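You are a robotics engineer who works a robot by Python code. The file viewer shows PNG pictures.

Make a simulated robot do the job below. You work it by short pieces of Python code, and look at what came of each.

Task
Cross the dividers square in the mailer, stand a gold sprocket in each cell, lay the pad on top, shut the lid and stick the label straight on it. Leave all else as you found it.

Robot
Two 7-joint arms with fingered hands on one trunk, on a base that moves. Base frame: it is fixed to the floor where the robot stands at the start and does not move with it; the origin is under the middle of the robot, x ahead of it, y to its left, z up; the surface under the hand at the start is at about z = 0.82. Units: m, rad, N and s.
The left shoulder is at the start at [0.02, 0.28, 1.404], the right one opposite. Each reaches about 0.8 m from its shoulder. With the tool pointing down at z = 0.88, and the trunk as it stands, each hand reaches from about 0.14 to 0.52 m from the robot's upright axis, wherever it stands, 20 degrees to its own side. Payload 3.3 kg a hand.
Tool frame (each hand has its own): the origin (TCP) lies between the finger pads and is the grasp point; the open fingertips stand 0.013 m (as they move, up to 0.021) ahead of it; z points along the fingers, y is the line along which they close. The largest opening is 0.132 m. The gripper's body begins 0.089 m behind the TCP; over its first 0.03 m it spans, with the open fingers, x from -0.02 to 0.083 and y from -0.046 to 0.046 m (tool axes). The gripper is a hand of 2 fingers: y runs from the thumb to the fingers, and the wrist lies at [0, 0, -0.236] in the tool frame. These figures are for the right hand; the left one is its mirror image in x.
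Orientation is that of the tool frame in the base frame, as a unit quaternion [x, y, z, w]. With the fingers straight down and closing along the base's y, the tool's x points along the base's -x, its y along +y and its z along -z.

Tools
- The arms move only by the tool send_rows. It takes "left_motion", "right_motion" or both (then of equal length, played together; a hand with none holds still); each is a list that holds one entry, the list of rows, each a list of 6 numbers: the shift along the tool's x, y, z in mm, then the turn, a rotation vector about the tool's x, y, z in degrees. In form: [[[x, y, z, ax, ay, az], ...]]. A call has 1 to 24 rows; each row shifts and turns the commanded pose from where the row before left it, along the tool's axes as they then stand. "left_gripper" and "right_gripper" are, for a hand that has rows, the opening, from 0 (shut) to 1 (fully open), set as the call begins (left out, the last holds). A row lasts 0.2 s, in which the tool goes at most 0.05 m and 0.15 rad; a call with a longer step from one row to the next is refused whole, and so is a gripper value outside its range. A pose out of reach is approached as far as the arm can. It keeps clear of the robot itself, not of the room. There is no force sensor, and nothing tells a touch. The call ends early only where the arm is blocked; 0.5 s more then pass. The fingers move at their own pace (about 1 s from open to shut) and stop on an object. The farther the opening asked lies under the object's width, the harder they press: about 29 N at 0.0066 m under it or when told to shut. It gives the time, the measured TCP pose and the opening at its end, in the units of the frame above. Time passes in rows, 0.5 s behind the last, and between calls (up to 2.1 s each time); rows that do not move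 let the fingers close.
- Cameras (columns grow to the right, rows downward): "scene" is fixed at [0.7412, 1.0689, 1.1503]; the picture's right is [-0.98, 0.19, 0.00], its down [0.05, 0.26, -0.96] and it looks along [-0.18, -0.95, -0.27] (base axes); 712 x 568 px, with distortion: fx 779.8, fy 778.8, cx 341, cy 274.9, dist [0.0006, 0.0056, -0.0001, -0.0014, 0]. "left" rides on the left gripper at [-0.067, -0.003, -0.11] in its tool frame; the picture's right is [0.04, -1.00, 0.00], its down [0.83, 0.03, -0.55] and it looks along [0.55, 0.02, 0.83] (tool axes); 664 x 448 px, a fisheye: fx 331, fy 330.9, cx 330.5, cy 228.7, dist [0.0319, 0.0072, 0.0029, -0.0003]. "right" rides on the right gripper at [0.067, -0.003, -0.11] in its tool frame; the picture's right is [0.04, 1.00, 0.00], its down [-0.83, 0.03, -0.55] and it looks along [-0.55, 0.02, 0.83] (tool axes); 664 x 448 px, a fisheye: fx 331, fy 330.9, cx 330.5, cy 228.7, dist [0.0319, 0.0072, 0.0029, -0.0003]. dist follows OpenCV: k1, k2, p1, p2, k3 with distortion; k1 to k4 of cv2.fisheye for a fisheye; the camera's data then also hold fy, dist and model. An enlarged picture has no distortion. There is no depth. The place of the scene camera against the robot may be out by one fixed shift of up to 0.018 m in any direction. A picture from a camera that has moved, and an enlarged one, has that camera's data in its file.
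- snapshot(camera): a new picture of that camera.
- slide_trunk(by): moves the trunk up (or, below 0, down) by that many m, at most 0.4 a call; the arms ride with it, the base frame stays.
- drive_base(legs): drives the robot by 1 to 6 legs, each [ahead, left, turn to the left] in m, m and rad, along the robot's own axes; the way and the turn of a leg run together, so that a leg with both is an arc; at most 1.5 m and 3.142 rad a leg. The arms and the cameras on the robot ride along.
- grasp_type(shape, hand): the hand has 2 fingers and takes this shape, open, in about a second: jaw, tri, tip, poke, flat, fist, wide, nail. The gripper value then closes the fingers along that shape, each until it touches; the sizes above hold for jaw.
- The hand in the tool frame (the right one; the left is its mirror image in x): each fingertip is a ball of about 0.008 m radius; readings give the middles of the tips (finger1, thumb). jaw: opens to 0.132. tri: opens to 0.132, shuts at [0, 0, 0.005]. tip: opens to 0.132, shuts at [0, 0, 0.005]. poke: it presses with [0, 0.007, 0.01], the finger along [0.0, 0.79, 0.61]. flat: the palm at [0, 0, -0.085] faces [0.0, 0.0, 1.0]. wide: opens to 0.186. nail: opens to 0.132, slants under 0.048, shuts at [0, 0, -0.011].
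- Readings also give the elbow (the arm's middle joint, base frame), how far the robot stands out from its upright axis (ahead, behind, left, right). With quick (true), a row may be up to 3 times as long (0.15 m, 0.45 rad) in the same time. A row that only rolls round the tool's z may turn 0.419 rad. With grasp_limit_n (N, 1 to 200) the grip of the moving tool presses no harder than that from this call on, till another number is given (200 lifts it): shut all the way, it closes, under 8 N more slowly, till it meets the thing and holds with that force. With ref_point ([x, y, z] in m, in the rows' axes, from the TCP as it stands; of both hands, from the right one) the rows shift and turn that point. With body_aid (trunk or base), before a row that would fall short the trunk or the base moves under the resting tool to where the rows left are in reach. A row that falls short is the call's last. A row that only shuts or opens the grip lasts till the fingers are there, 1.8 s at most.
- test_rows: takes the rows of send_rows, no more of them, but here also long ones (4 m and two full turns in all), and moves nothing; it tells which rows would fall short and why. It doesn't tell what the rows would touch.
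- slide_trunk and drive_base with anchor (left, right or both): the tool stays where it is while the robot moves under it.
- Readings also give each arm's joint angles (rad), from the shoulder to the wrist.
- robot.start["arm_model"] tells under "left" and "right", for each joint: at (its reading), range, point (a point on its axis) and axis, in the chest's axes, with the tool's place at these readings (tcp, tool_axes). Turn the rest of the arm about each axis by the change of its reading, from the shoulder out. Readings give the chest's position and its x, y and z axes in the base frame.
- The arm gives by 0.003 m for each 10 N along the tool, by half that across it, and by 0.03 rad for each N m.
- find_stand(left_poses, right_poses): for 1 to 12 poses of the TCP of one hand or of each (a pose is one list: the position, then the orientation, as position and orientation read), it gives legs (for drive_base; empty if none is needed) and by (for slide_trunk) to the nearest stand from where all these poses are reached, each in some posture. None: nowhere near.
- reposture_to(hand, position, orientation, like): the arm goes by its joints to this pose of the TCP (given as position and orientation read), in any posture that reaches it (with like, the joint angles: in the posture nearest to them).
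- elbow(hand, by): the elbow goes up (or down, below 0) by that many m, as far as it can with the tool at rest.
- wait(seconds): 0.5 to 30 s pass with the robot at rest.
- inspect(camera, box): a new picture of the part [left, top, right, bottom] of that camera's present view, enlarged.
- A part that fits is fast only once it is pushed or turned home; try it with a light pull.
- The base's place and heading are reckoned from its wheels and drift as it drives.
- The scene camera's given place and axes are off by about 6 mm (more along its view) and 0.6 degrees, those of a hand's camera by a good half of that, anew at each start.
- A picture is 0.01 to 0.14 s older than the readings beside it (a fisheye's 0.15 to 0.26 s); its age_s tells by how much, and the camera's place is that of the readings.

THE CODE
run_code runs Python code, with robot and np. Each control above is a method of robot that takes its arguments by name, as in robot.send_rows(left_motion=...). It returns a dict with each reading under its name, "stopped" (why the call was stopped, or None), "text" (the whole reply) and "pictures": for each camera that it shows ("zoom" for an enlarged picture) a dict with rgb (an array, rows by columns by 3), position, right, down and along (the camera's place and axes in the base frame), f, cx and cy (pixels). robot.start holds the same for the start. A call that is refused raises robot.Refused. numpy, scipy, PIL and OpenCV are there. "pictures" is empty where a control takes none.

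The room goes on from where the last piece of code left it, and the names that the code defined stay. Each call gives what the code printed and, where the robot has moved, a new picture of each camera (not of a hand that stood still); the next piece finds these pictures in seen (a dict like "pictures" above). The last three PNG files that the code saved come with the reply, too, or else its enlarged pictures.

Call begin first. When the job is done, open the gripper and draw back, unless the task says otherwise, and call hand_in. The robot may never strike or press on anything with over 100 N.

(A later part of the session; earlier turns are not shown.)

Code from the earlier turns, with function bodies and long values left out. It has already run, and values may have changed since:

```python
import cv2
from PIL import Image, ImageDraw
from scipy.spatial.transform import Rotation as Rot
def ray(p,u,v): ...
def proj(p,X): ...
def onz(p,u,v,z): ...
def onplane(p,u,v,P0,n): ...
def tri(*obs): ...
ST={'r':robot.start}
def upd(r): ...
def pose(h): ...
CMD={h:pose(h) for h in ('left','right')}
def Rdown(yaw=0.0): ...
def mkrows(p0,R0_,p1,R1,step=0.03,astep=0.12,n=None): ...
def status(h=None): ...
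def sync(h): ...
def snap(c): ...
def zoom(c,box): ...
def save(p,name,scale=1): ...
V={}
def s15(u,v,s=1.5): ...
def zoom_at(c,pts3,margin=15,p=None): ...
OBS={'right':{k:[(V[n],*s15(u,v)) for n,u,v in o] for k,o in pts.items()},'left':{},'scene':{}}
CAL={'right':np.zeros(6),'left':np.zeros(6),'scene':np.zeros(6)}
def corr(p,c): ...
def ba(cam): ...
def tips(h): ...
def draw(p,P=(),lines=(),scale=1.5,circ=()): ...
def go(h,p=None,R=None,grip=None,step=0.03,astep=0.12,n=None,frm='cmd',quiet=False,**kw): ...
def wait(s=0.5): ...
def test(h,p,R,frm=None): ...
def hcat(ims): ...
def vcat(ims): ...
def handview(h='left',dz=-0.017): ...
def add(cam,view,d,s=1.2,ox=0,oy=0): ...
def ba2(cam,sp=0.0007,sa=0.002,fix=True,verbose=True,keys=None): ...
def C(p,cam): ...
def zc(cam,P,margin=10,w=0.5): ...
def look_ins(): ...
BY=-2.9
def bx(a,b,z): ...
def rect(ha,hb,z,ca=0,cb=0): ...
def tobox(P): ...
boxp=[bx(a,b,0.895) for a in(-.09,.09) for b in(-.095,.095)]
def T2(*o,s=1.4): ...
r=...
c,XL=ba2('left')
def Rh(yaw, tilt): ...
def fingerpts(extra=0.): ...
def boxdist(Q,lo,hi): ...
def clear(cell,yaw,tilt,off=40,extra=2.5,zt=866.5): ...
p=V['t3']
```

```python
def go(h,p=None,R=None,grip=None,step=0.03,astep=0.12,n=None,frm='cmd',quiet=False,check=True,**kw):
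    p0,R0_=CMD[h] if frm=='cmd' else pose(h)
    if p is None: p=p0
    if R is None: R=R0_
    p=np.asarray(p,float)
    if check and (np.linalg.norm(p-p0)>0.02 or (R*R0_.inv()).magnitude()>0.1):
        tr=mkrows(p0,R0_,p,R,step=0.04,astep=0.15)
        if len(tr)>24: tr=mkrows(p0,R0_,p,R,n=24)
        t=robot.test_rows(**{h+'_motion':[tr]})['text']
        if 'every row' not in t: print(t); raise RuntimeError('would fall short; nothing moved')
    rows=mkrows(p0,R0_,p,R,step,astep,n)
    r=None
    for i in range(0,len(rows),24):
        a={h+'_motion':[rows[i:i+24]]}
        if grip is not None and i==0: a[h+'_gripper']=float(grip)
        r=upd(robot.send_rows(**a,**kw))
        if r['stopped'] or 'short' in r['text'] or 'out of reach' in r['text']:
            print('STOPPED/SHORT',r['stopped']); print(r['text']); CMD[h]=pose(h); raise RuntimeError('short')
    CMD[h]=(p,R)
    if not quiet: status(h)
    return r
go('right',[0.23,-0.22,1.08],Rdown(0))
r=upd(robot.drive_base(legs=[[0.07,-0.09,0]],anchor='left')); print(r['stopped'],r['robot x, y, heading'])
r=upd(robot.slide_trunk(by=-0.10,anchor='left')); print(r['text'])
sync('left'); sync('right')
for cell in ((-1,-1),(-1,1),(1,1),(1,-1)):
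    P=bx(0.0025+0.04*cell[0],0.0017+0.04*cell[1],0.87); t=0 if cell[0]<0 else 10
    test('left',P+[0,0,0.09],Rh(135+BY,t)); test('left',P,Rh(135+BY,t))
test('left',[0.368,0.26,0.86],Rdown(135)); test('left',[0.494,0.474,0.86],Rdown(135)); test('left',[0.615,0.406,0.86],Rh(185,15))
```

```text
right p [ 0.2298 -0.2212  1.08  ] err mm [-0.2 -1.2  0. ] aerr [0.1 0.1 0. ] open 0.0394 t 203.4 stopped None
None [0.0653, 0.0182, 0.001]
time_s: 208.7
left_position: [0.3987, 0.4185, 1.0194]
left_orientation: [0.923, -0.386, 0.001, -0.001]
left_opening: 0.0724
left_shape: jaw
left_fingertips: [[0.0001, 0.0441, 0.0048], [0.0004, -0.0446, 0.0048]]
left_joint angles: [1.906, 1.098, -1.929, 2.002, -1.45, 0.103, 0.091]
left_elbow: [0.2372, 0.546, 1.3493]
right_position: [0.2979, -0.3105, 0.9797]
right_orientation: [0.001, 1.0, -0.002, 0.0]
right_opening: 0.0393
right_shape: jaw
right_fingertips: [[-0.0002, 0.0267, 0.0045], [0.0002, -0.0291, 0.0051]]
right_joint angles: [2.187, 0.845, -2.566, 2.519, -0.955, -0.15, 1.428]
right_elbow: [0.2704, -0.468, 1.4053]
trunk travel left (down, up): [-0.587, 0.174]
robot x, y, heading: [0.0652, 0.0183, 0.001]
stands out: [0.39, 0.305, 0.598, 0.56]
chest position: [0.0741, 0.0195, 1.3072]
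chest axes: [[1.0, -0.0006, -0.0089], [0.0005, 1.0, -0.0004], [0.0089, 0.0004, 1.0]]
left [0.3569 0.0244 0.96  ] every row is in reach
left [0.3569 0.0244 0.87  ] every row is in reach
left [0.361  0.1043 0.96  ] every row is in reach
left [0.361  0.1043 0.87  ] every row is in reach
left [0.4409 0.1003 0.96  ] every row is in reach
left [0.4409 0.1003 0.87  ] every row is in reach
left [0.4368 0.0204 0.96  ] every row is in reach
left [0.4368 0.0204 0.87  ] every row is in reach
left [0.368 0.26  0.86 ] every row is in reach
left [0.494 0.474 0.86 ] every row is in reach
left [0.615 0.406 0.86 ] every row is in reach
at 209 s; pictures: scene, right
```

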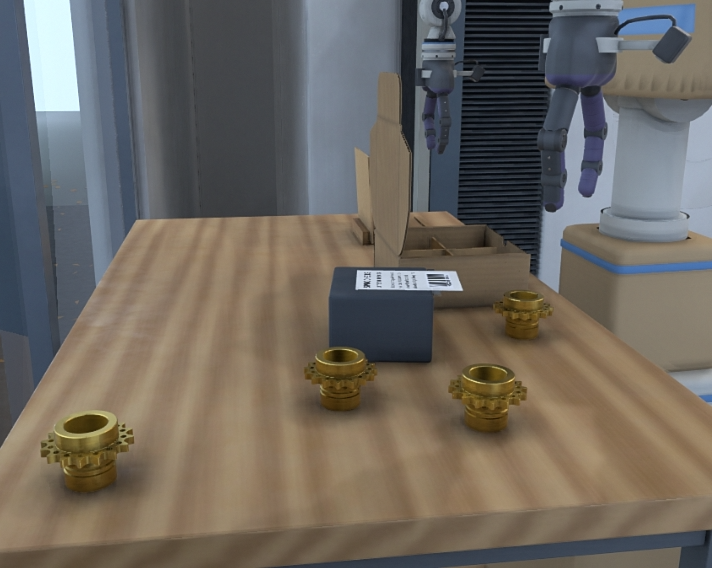

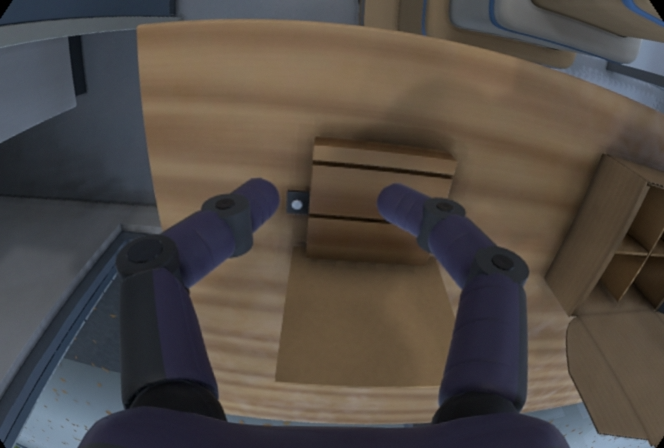

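```python
def crosslines(z=0.8765,c=(0.0025,0.0017)): return [(bx(c[0]-0.075,c[1],z),bx(c[0]+0.075,c[1],z)),(bx(c[0],c[1]-0.075,z),bx(c[0],c[1]+0.075,z))]
go('left',[0.35,0.25,1.02],Rdown(135),grip=1.0)
go('left',bx(-0.03,0.06,1.01),Rdown(90+BY),astep=0.14)
z=zc('left',boxp,margin=10); V['y1']=z
draw(z,lines=rect(0.084,0.085,0.889,0.0005,0.0005)+crosslines(),scale=1.4).save('a.png')
go('left',bx(-0.06,0.0,1.01),Rdown(180+BY),astep=0.14)
z=zc('left',boxp,margin=10); V['y2']=z
draw(z,lines=rect(0.084,0.085,0.889,0.0005,0.0005)+crosslines(),scale=1.4).save('b.png')
```

```text
left p [0.3501 0.2483 1.0202] err mm [ 0.1 -1.7  0.2] aerr [-0.  -0.   0.1] open 0.1312 t 211.1 stopped None
left p [0.3692 0.1226 1.0109] err mm [-0.2  0.4  0.9] aerr [ 0.2  0.3 -0.1] open 0.1312 t 213.5 stopped None
left p [0.3358 0.0651 1.0086] err mm [-0.6  1.3 -1.4] aerr [0.1 0.3 0.3] open 0.1312 t 216.7 stopped None
at 217 s; pictures: scene, left, a.png, b.png
```

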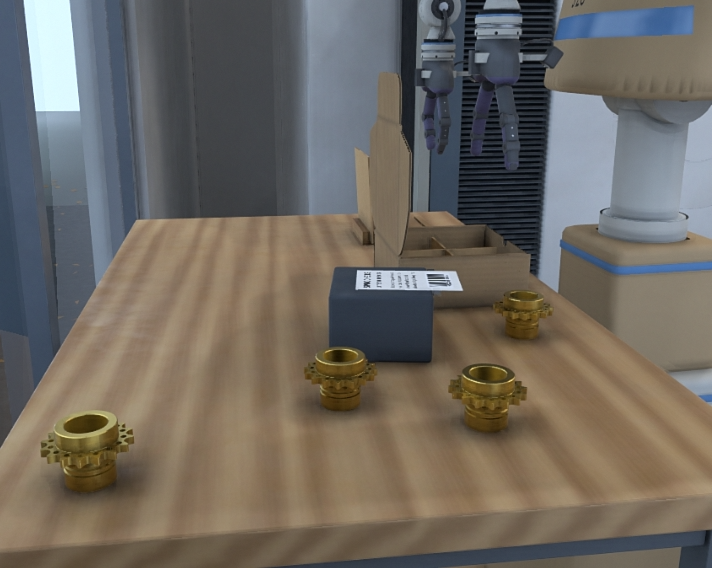

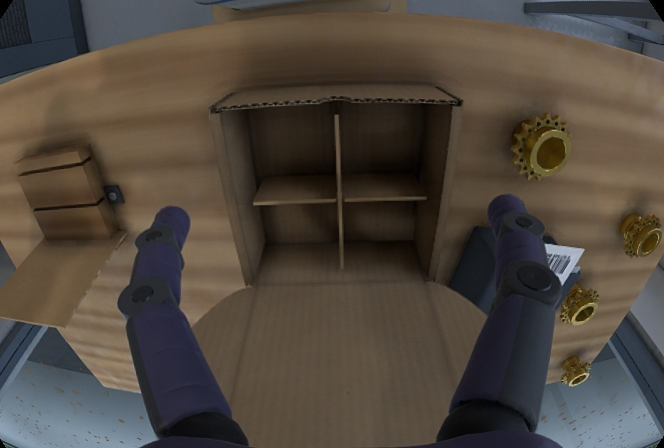

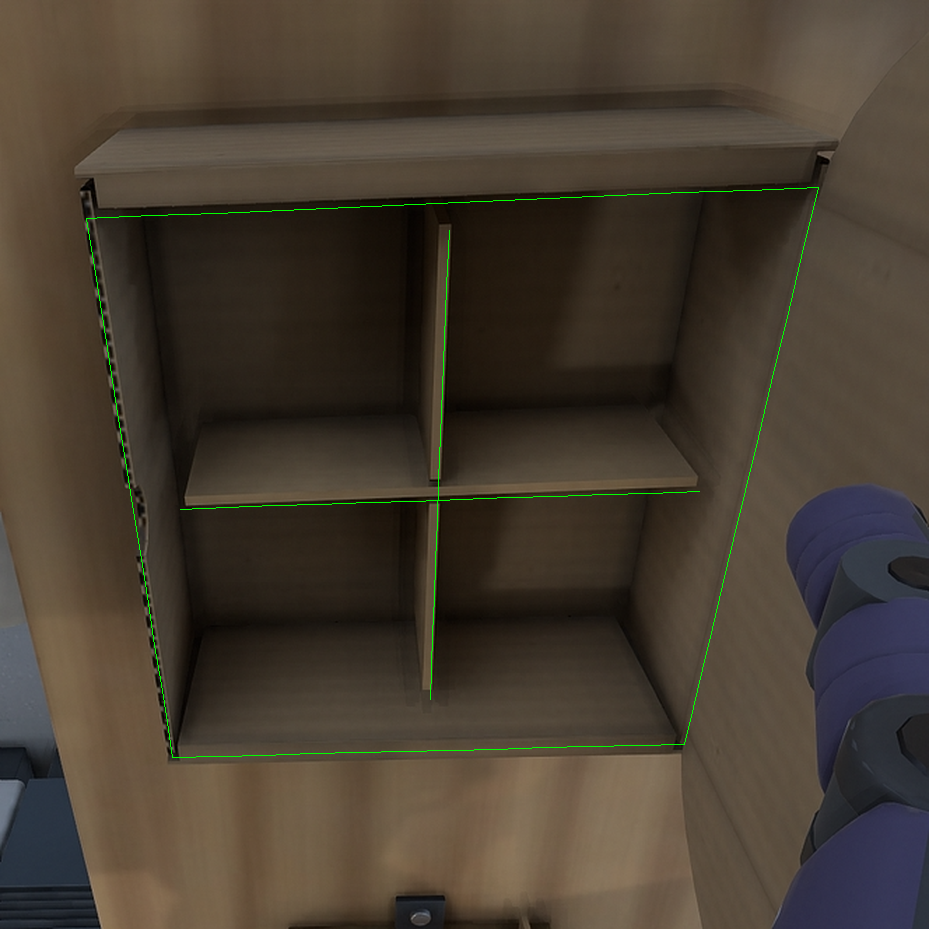

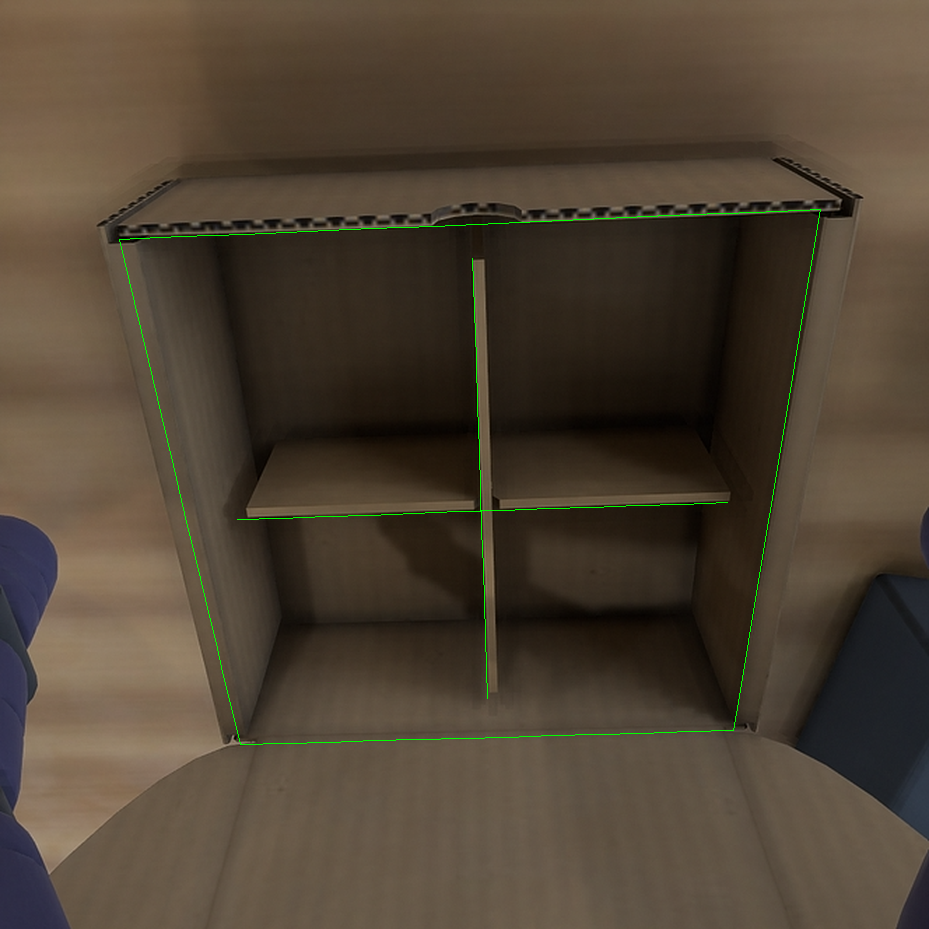

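```python
for k,o in {'A-':[('y1',427,690),('y2',248,513)],'A+':[('y1',445,224),('y2',730,496)],'Bfront':[('y1',185,501),('y2',479,260)],'Bback':[('y1',698,481),('y2',493,692)],
  'floor b-':[('y1',620,620),('y2',282,624)],'ft-':[('y1',167,763),('y2',97,226)],'ft+':[('y1',75,170),('y2',863,197)]}.items():
    P,e=T2(*o); print(k,tobox(P),e)
def circ3(c,r,n=24):
    P=[np.array(c)+r*np.array([np.cos(t),np.sin(t),0]) for t in np.linspace(0,2*np.pi,n+1)]; return list(zip(P[:-1],P[1:]))
def look_spr(c,name='a.png'):
    c=np.array(c); z=zc('left',[c+[dx,dy,0] for dx in(-.035,.035) for dy in(-.035,.035)],margin=8)
    draw(z,[c],lines=circ3(c,0.0233)+circ3(c,0.0165),scale=1.2).save(name); return z
SA=np.array([0.368,0.260,0.862])
go('left',[0.35,0.20,1.0],Rdown(150),astep=0.14,grip=0.55)
go('left',SA+[0,0,0.06],Rdown(132))
z=look_spr(SA)
```

```text
A- [ 0.0015 -0.0705  0.8745] [0.0001, 0.0001]
A+ [0.0016 0.0777 0.8742] [0.0001, 0.0001]
Bfront [-0.0714  0.0033  0.8744] [0.0001, 0.0001]
Bback [0.0776 0.0036 0.8734] [0.0002, 0.0002]
floor b- [ 0.0805 -0.0806  0.8237] [0.0001, 0.0001]
ft- [-0.0864 -0.0903  0.8856] [0.0003, 0.0003]
ft+ [-0.0852  0.0958  0.8866] [0.0003, 0.0003]
left p [0.3491 0.2016 0.9987] err mm [-0.9  1.6 -1.3] aerr [ 0.1  0.1 -0.1] open 0.072 t 218.9 stopped None
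left p [0.3668 0.2616 0.9231] err mm [-1.2  1.6  1.1] aerr [ 0.1  0.3 -0.2] open 0.0726 t 220.7 stopped None
at 221 s; pictures: scene, left, a.png
```

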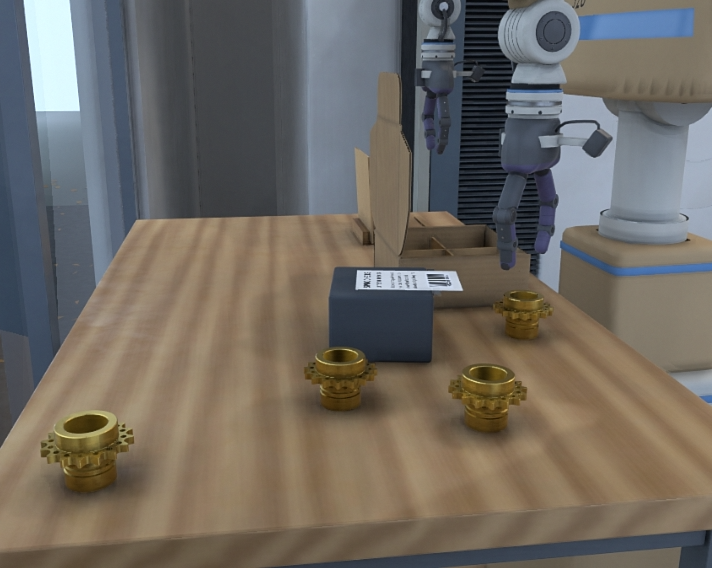

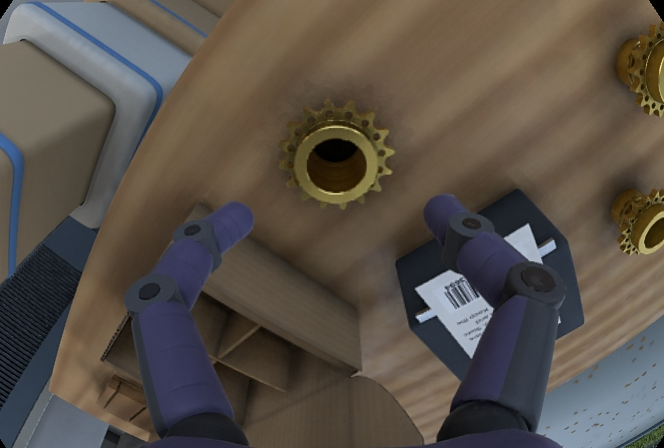

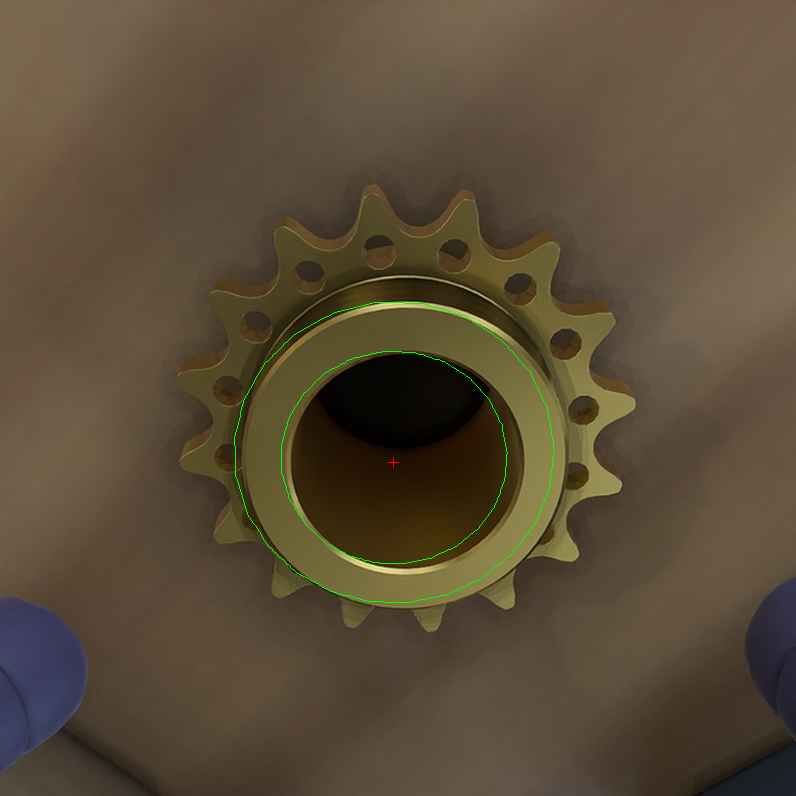

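```python
CC=np.array([0.002,0.0035])
SA=onz(z,*s15(404.5,465,1.2),0.8625); print(SA)
go('left',SA+[0,0,0.015],step=0.015)
e=pose('left')[0]-CMD['left'][0]
go('left',SA+[-e[0]*0.5,-e[1]*0.5,0],step=0.005)
go('left',grip=0.0,n=3,grasp_limit_n=20); wait(0.5)
print(ST['r']['left_opening'],ST['r']['left_fingertips'])
zs=zoom('scene',[465,250,583,345])
go('left',CMD['left'][0]+[0,0,0.03],step=0.008)
p,R=pose('left')
z=look_spr(p)
zs2=zoom('scene',[465,235,583,330])
hcat([draw(zs,scale=1),draw(zs2,scale=1)]).save('b.png')
```

```text
[0.3693 0.2609 0.8625]
left p [0.3702 0.2618 0.8794] err mm [0.9 0.9 1.9] aerr [ 0.1  0.3 -0.2] open 0.0726 t 222.3 stopped None
left p [0.3687 0.2609 0.8622] err mm [-0.1  0.5 -0.3] aerr [ 0.1  0.3 -0.2] open 0.0726 t 223.6 stopped None
left p [0.3686 0.261  0.8622] err mm [-0.2  0.6 -0.3] aerr [ 0.1  0.3 -0.2] open 0.0001 t 226.7 stopped None
0.0001 [[-0.0003, 0.0069, 0.0051], [0.0004, -0.0031, 0.0049]]
left p [0.3689 0.2614 0.8921] err mm [ 0.1  1.  -0.4] aerr [ 0.1  0.3 -0.2] open 0.0001 t 228.4 stopped None
at 229 s; pictures: scene, left, a.png, b.png
```

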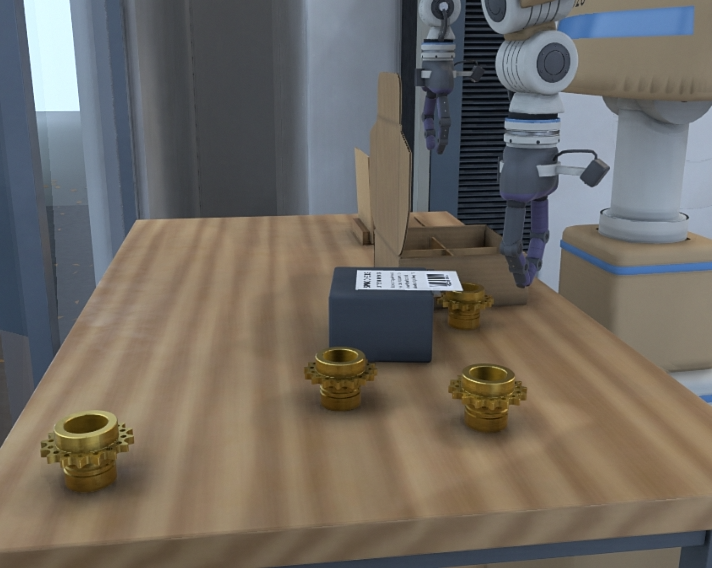

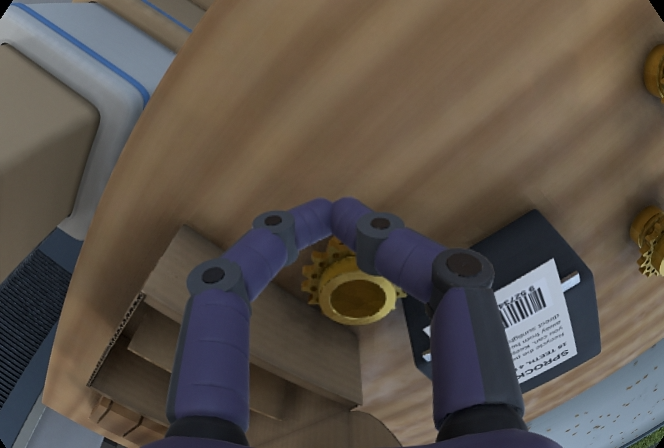

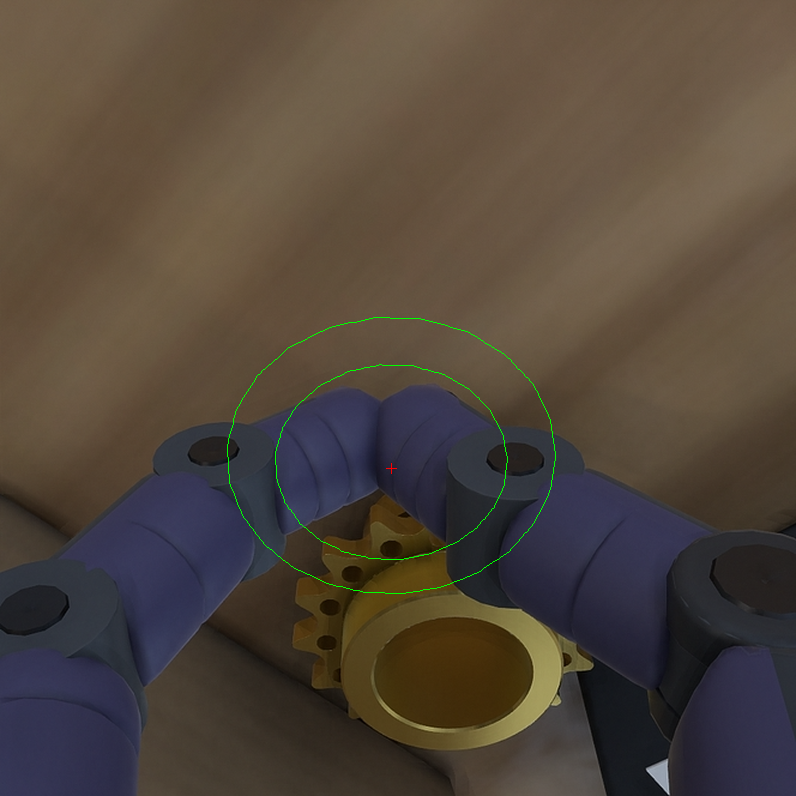

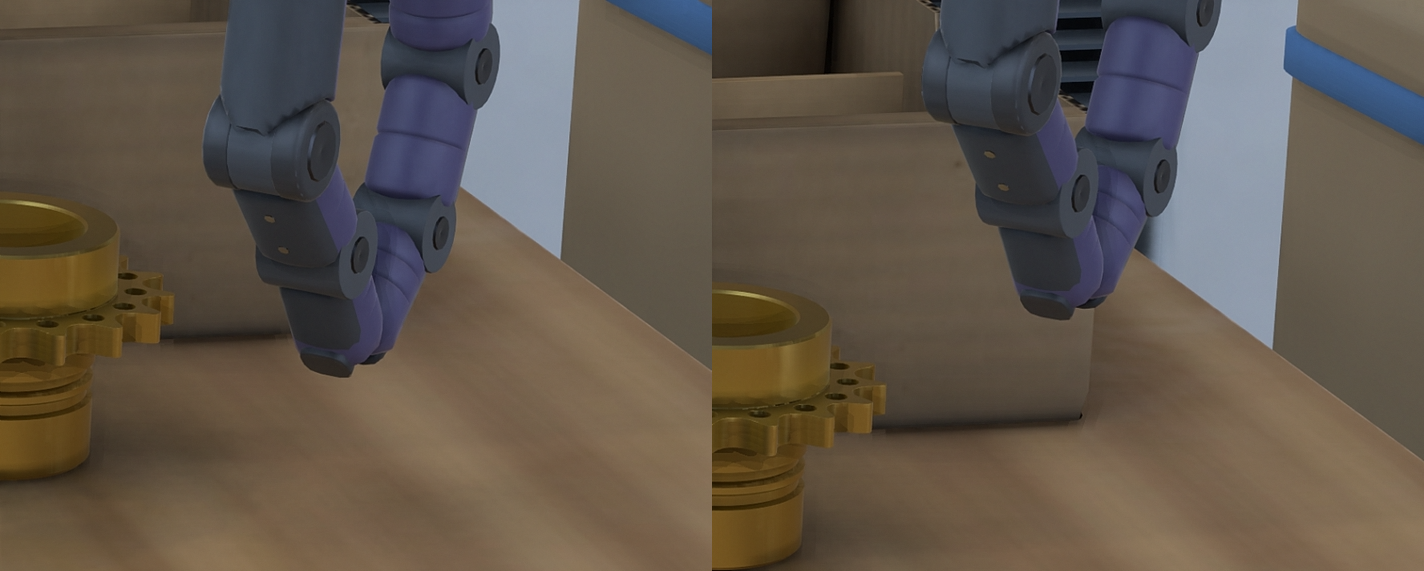

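```python
print('sprocket a now',onz(z,*s15(452,672,1.2),0.867))
go('left',[0.38,0.30,1.02],Rdown(150),step=0.02,grip=1.0)
LC=['LTL','LTR','LBR','LBL']; Lp=[XL[k] for k in LC]; Lc=np.mean(Lp,0)
def find_label(z,zcorr,pred3):
    im=np.asarray(z['rgb']).astype(np.float32)
    g=im[...,2]
    pred=np.array([proj(zcorr,P) for P in pred3]); lines=[]
    from scipy.ndimage import map_coordinates
    ce=pred.mean(0)
    for i in range(4):
        a,b=pred[i],pred[(i+1)%4]; d=(b-a)/np.linalg.norm(b-a); nrm=np.array([d[1],-d[0]])
        if nrm@(a-ce)<0: nrm=-nrm
        E=[]
        for t in np.linspace(0.08,0.92,40):
            s=np.arange(-22,22,0.25); q=a+(b-a)*t+np.outer(s,nrm)
            pr=map_coordinates(g,[q[:,1],q[:,0]],order=1,mode='nearest')
            hi=np.percentile(pr[:60],80); lo=np.median(pr[-12:])
            if hi-lo<40: continue
            k=np.where(pr>(hi+lo)/2)[0][-1]; E.append(q[k])
        E=np.array(E,np.float32)
        if len(E)<12: return None
        vx,vy,x0,y0=cv2.fitLine(E,cv2.DIST_HUBER,0.3,0.01,0.01).ravel(); lines.append((np.array([x0,y0]),np.array([vx,vy])))
    out=[]
    for i in range(4):
        (p1,d1),(p2,d2)=lines[i-1],lines[i]; t=np.linalg.solve(np.array([d1,-d2]).T,p2-p1); out.append(p1+d1*t[0])
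    return np.array(out)
ims=[]
def calview(R,dist,off=(0,0,0)):
    camdir=R.apply([0.2,0,0.98]); campos=Lc-camdir*dist+off
    P=campos-R.apply([-0.067,-0.003,-0.11])
    try: go('left',P,R,astep=0.145,quiet=True)
    except RuntimeError as e: print(e); return
    wait(0.8); zz=zoom_at('left',Lp,margin=14); uv=find_label(zz,C(zz,'left'),Lp)
    im=draw(zz,scale=0.5)
    if uv is not None:
        d=ImageDraw.Draw(im)
        for k,(u,v) in zip(LC,uv): OBS['left'][k].append((zz,u,v)); d.ellipse([u/2-3,v/2-3,u/2+3,v/2+3],outline=(255,0,0))
    ims.append(im); print(P,uv is not None)
calview(Rh(180,0),0.24); calview(Rh(170,30),0.25); calview(Rh(140,40),0.25); calview(Rh(100,35),0.25); calview(Rh(60,25),0.25)
hcat(ims).save('a.png')
```

```text
sprocket a now [0.4209 0.2191 0.867 ]
left p [0.3809 0.3006 1.0217] err mm [0.9 0.6 1.7] aerr [-0.3 -0.2 -0.4] open 0.1313 t 230.8 stopped None
[0.529  0.2627 1.0179] True
[0.4575 0.2719 1.0181] True
[0.4516 0.3108 1.007 ] True
[0.496  0.3277 1.013 ] True
[0.5282 0.3033 1.0222] True
at 244 s; pictures: scene, left, a.png
```

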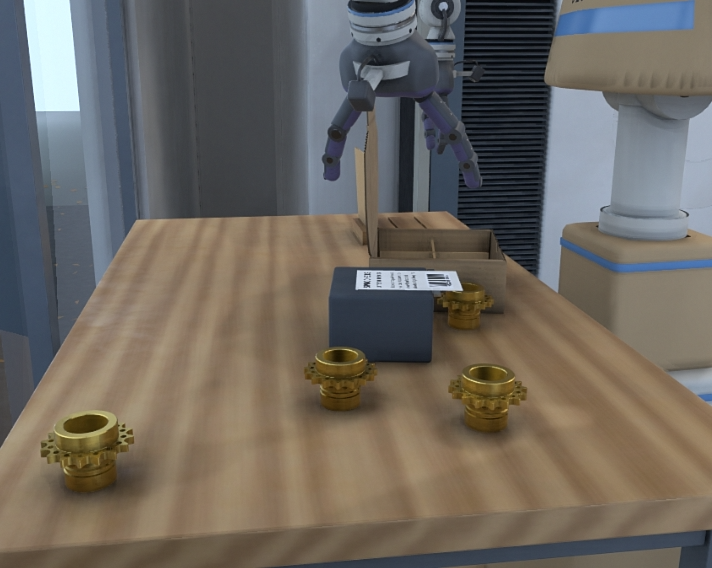

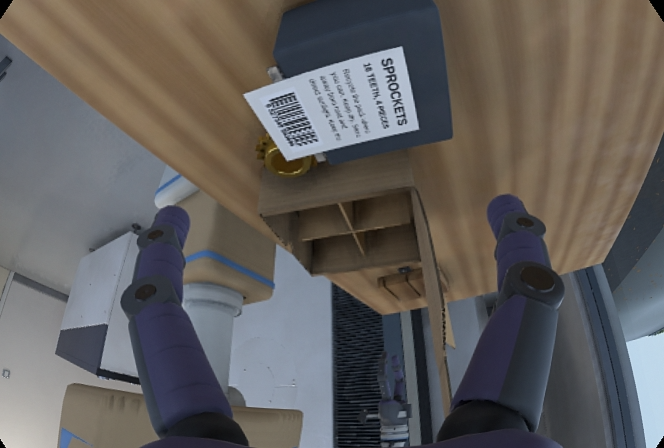

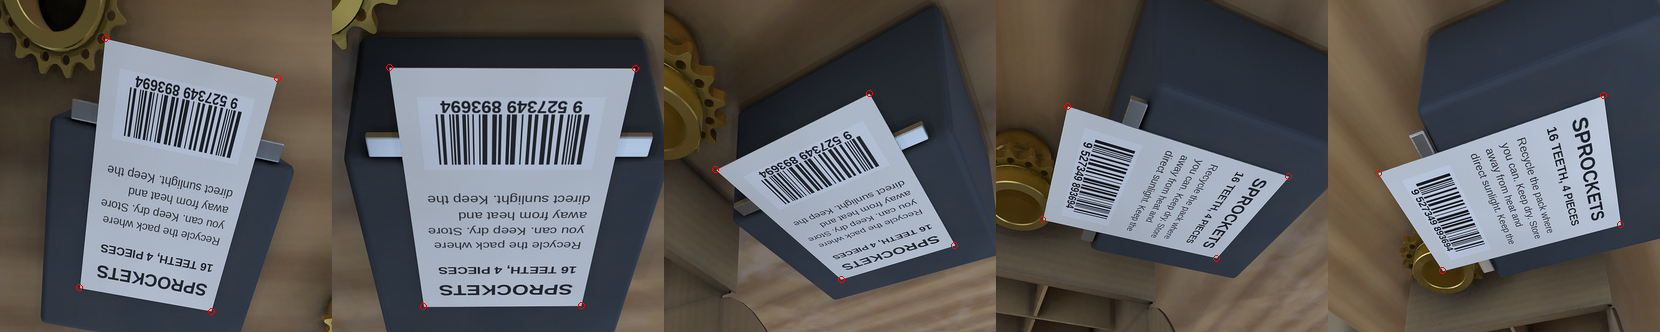

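```python
go('left',[0.50,0.36,1.04],Rh(80,15),astep=0.14)
go('left',[0.38,0.32,1.04],Rdown(90),astep=0.14)
c,XL=ba2('left',fix=False,verbose=False)
c,XL=ba2('left'); 
wait(0.5)
V['y3']=zoom_at('left',boxp+[[0.5,0.2,1.05]],margin=20); draw(V['y3'],scale=1.4).save('a.png')
zs=zoom('scene',[300,40,560,340]); draw(zs,scale=1.3).save('b.png')
```

```text
left p [0.5005 0.3593 1.0386] err mm [ 0.5 -0.7 -1.4] aerr [-0.2 -0.3  0.1] open 0.1313 t 245.1 stopped None
left p [0.3801 0.3197 1.0397] err mm [ 0.1 -0.3 -0.3] aerr [ 0.2 -0.3  0. ] open 0.1313 t 246.5 stopped None
cal mm [-2.3878 -2.473  -3.1197] deg [-0.1441 -0.1892 -0.0464] sd [0.7182 1.1344 1.371  0.142  0.1852 0.1764] cost 18.35168731590968
cal mm [-2.5209 -3.5205 -2.4924] deg [-0.1967 -0.1913 -0.0177] sd [0.55   0.5438 1.1288 0.1355 0.1789 0.173 ] cost 19.194151375219498
[[-0.62  0.37 -0.1  -0.09 -0.06 -0.01]
 [ 0.43  0.36 -0.06 -0.01  0.02  0.04]
 [ 0.82  0.04  1.29 -0.    0.06  0.02]
 [-0.02 -0.15 -0.19  0.02  0.02 -0.  ]
 [-0.23  0.08  0.21 -0.02 -0.01 -0.04]
 [-0.22  0.28 -0.46 -0.03 -0.02 -0.01]
 [ 0.35 -0.31  0.21  0.05  0.02  0.01]
 [ 0.25 -0.04  0.19 -0.    0.    0.04]
 [-0.59 -0.19 -0.62  0.04 -0.04 -0.06]]
LBL [0.4623 0.316  0.8953]
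LBR [0.4451 0.2426 0.8954]
LTL [0.5724 0.2902 0.8955]
LTR [0.5552 0.2169 0.8955]
sa [0.3686 0.2612 0.8637]
sc [0.6123 0.405  0.8649]
bar+ [0.4896 0.3216 0.8918]
sb [0.4929 0.4719 0.8642]
at 247 s; pictures: scene, left, a.png, b.png
```

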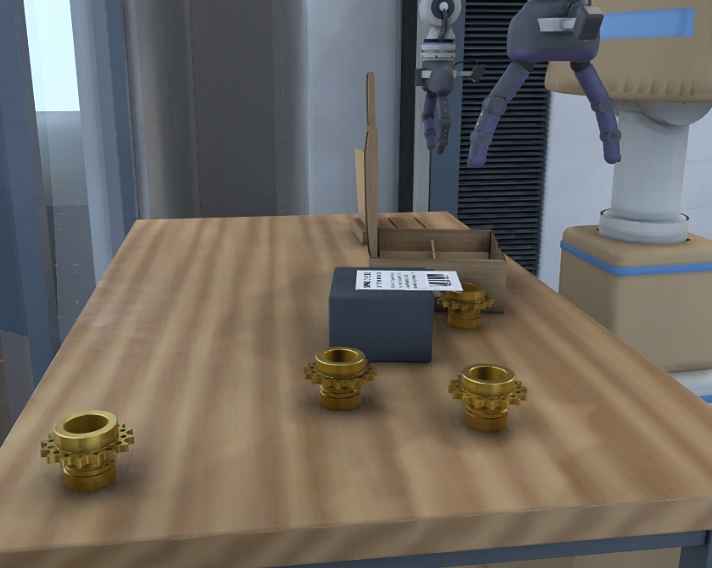

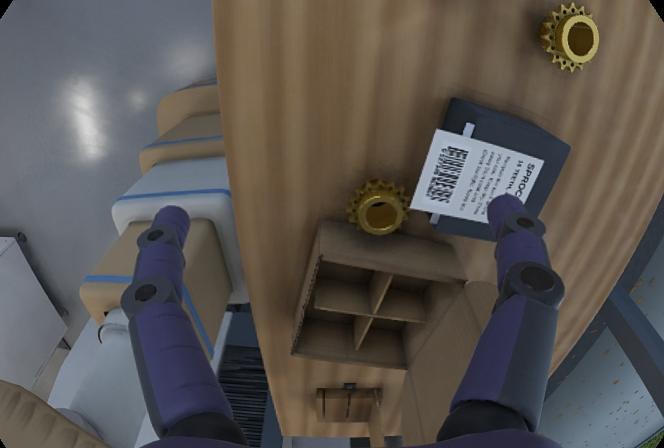

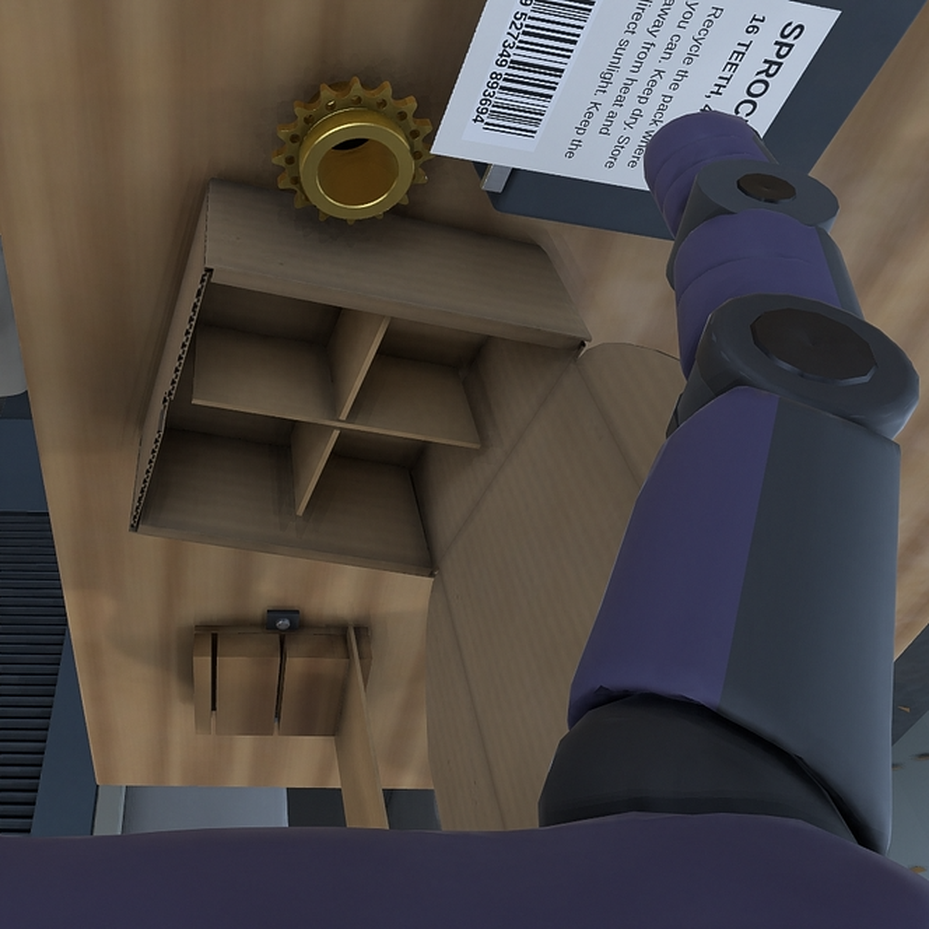

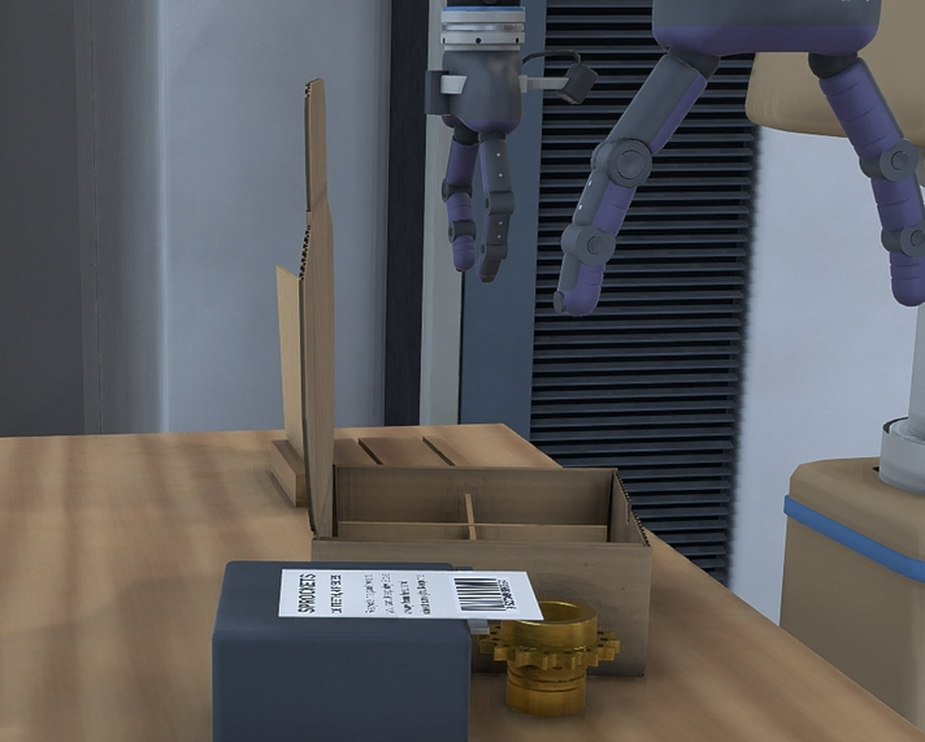

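```python
CAL['left']=c
p=C(V['y3'],'left')
cor=np.array([onz(p,*s15(u,v,1.4),0.888) for u,v in ((204,266),(129,531),(592,340),(438,576))]); print(cor)
cr=np.array([onz(p,*s15(u,v,1.4),0.876) for u,v in ((387,317),(299,515),(192,402),(480,446))]); print(cr)
d=(cor[2]+cor[3]-cor[0]-cor[1]); d2=(cor[0]+cor[2]-cor[1]-cor[3])
print(np.degrees(np.arctan2(d[1],d[0])),np.degrees(np.arctan2(-d2[0],d2[1])))
BY=float(np.degrees(np.arctan2(d[1],d[0]))+np.degrees(np.arctan2(-d2[0],d2[1])))/2; BC=np.r_[cor.mean(0)[:2],0]; print(BY,BC,[tobox(q) for q in cr])
print('sa',onz(p,*s15(357,177,1.4),0.8645))
zs=zoom('scene',[330,60,430,280])
def handpts(h,p,R,op):
    a=op*500+8
    th=[(-a,-5),(-(a*0.95+12),15.5),(-(38+a*0.55),44),(-30,87)]; fi=[(a,-5),(a*0.95+15,12),(38+a*0.5,44),(30,87)]; P=[]
    if op>0.1: th=[(-a,-5),(-a,15),(-60,44),(-30,87)]; fi=[(-y,z) for y,z in th]
    for F in (th,fi):
        for (a_,b),(r0,r1) in zip(zip(F[:-1],F[1:]),((8,9),(9,10.5),(10.5,10.5))):
            for t in np.linspace(0,1,5): P.append([0,a_[0]+(b[0]-a_[0])*t,-(a_[1]+(b[1]-a_[1])*t),r0+(r1-r0)*t])
    for y in (-24,0,24): P+= [[0,y,-110,24],[0,y,-135,26]]
    s=-1 if h=='left' else 1
    P+=[[0,0,-180,45],[0,0,-236,55],[s*74,0,-118,22],[s*45,0,-125,14]]
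    P=np.array(P,float)/1000; return p+R.apply(P[:,:3]),P[:,3]
def obst():
    Rb=Rot.from_euler('z',BY,degrees=True)
    O={'lid':(BC,Rb,[0.083,-0.135,0.89],[0.092,0.135,1.065]),'flap':(BC,Rb,[0.083,-0.085,1.06],[0.094,0.085,1.13]),'box':(BC,Rb,[-0.088,-0.094,0.81],[0.088,0.094,0.889]),
       'block':(np.array([0.509,0.2665,0]),Rot.from_euler('z',-13.2,degrees=True),[-0.028,-0.053,0.81],[0.084,0.053,0.896]),
       'label':(np.array([0.509,0.2665,0]),Rot.from_euler('z',-13.2,degrees=True),[-0.057,-0.038,0.893],[0.057,0.038,0.897]),
       'pad':(np.array([0.444,-0.272,0]),Rot.from_euler('z',-3.3,degrees=True),[-0.004,-0.076,0.82],[0.006,0.076,0.976]),
       'rack':(np.array([0.39,-0.268,0]),Rot.from_euler('z',-3.3,degrees=True),[-0.068,-0.062,0.81],[0.068,0.062,0.843]),
       'table':(np.zeros(3),Rot.identity(),[0.245,-0.5,0.7],[1.0,0.6,0.817])}
    return {k:v for k,v in O.items() if k not in GONE}
GONE=set()
def clr(h,p,R,op):
    Q,r=handpts(h,np.asarray(p,float),R,op); out={}
    for k,(c0,R0_,lo,hi) in obst().items(): out[k]=float((boxdist(R0_.inv().apply(Q-c0),lo,hi)-r).min())
    return out
def pathclr(h,p,R,grip=None):
    p0,R0_=CMD[h]; op=ST['r'][h+'_opening']; ops=[op] if grip is None else [op,grip*0.132]
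    rv=(R0_.inv()*R).as_rotvec(); m={}
    for t in np.linspace(0,1,15):
        for o in ops:
            for k,v in clr(h,p0+(np.asarray(p)-p0)*t,R0_*Rot.from_rotvec(rv*t),o).items(): m[k]=min(m.get(k,9),v)
    return m
def mv(h,p=None,R=None,grip=None,ok=(),margin=0.008,**kw):
    p=CMD[h][0] if p is None else np.asarray(p,float); R=CMD[h][1] if R is None else R
    m=pathclr(h,p,R,grip); bad={k:round(v*1000,1) for k,v in m.items() if v<margin and k not in ok}
    if bad: raise RuntimeError('too close, nothing moved: %s'%bad)
    return go(h,p,R,grip=grip,**kw)
SB=XL['sb'].copy()
mv('left',SB+[0,0,0.14],Rdown(157.4),grip=0.55,astep=0.14)
mv('left',SB+[0,0,0.05])
z=look_spr(SB)
```

```text
[[ 0.359   0.187   0.888 ]
 [ 0.3087  0.0121  0.888 ]
 [ 0.5245  0.1398  0.888 ]
 [ 0.4752 -0.0351  0.888 ]]
[[0.4376 0.1458 0.876 ]
 [0.399  0.0054 0.876 ]
 [0.3472 0.0951 0.876 ]
 [0.4896 0.0579 0.876 ]]
-15.861585853013185 -15.89963317272542
-15.880609512869302 [0.4169 0.0759 0.    ] [array([0.0008, 0.0728, 0.876 ]), array([ 0.0021, -0.0727,  0.876 ]), array([-0.0722, -0.0006,  0.876 ]), array([0.0749, 0.0025, 0.876 ])]
sa [0.4229 0.2124 0.8645]
left p [0.4943 0.473  1.0049] err mm [1.4 1.1 0.7] aerr [ 0.2 -0.  -0.2] open 0.0746 t 249.8 stopped None
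left p [0.4916 0.4712 0.9131] err mm [-1.3 -0.7 -1.1] aerr [ 0.1  0.1 -0.1] open 0.0746 t 250.9 stopped None
at 251 s; pictures: scene, left, a.png
```

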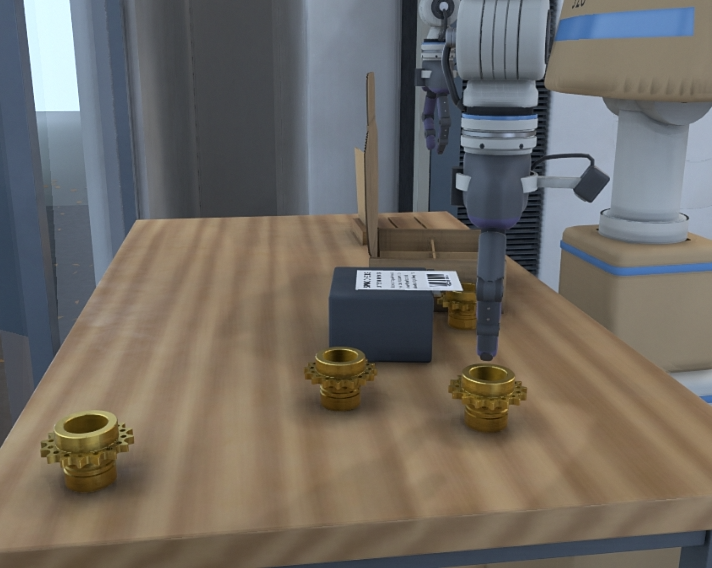

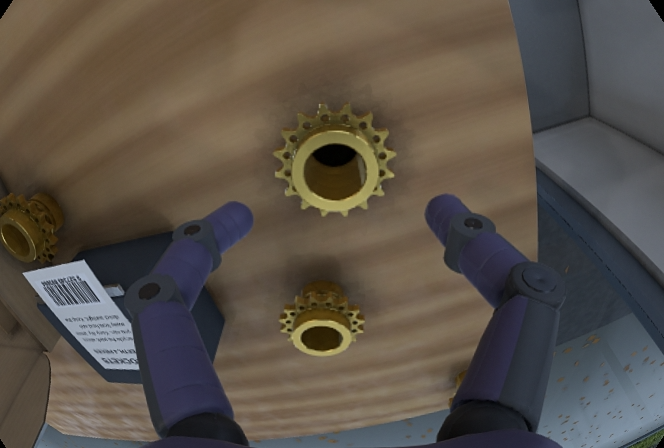

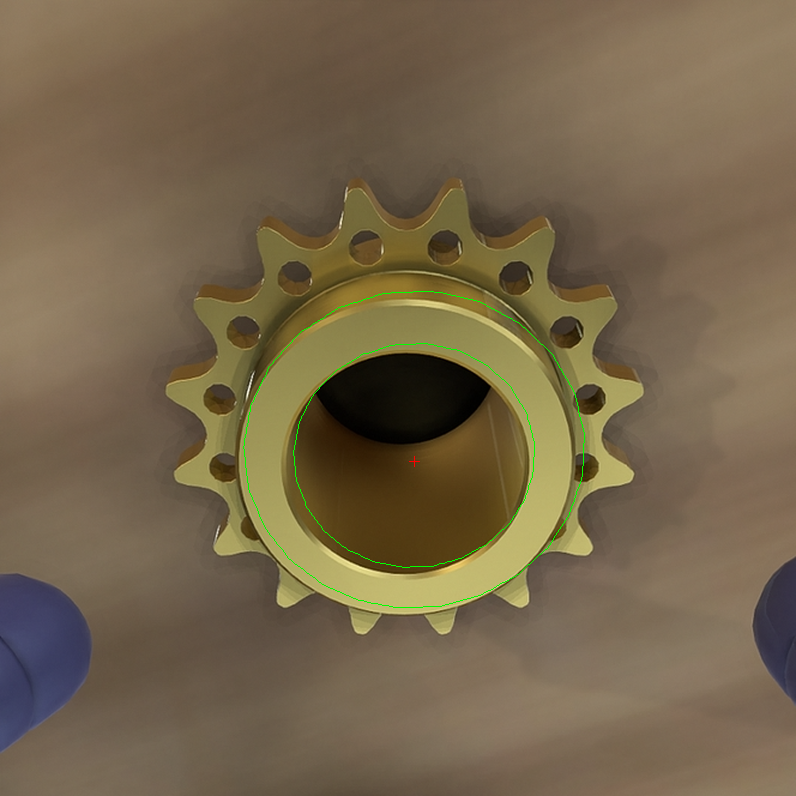

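```python
SB=onz(z,*s15(406,469,1.2),0.8642); print(SB)
go('left',SB+[0,0,0.02],grip=0.43,step=0.015)
go('left',SB+[0,0,0.004],step=0.005); wait(0.5); status('left')
z=look_spr(SB)
zs=zoom('scene',[430,340,548,435]); draw(zs,scale=1.3).save('b.png')
```

```text
[0.4935 0.4704 0.8642]
left p [0.4945 0.4722 0.8831] err mm [ 1.   1.8 -1.1] aerr [ 0.1  0.1 -0.1] open 0.0524 t 252.4 stopped None
left p [0.4945 0.4705 0.8679] err mm [ 1.   0.1 -0.3] aerr [ 0.1  0.1 -0.1] open 0.0563 t 253.4 stopped None
left p [0.4946 0.4705 0.8682] err mm [1.1 0.1 0. ] aerr [ 0.2 -0.  -0.1] open 0.0564 t 253.9 stopped None
at 254 s; pictures: scene, left, a.png, b.png
```

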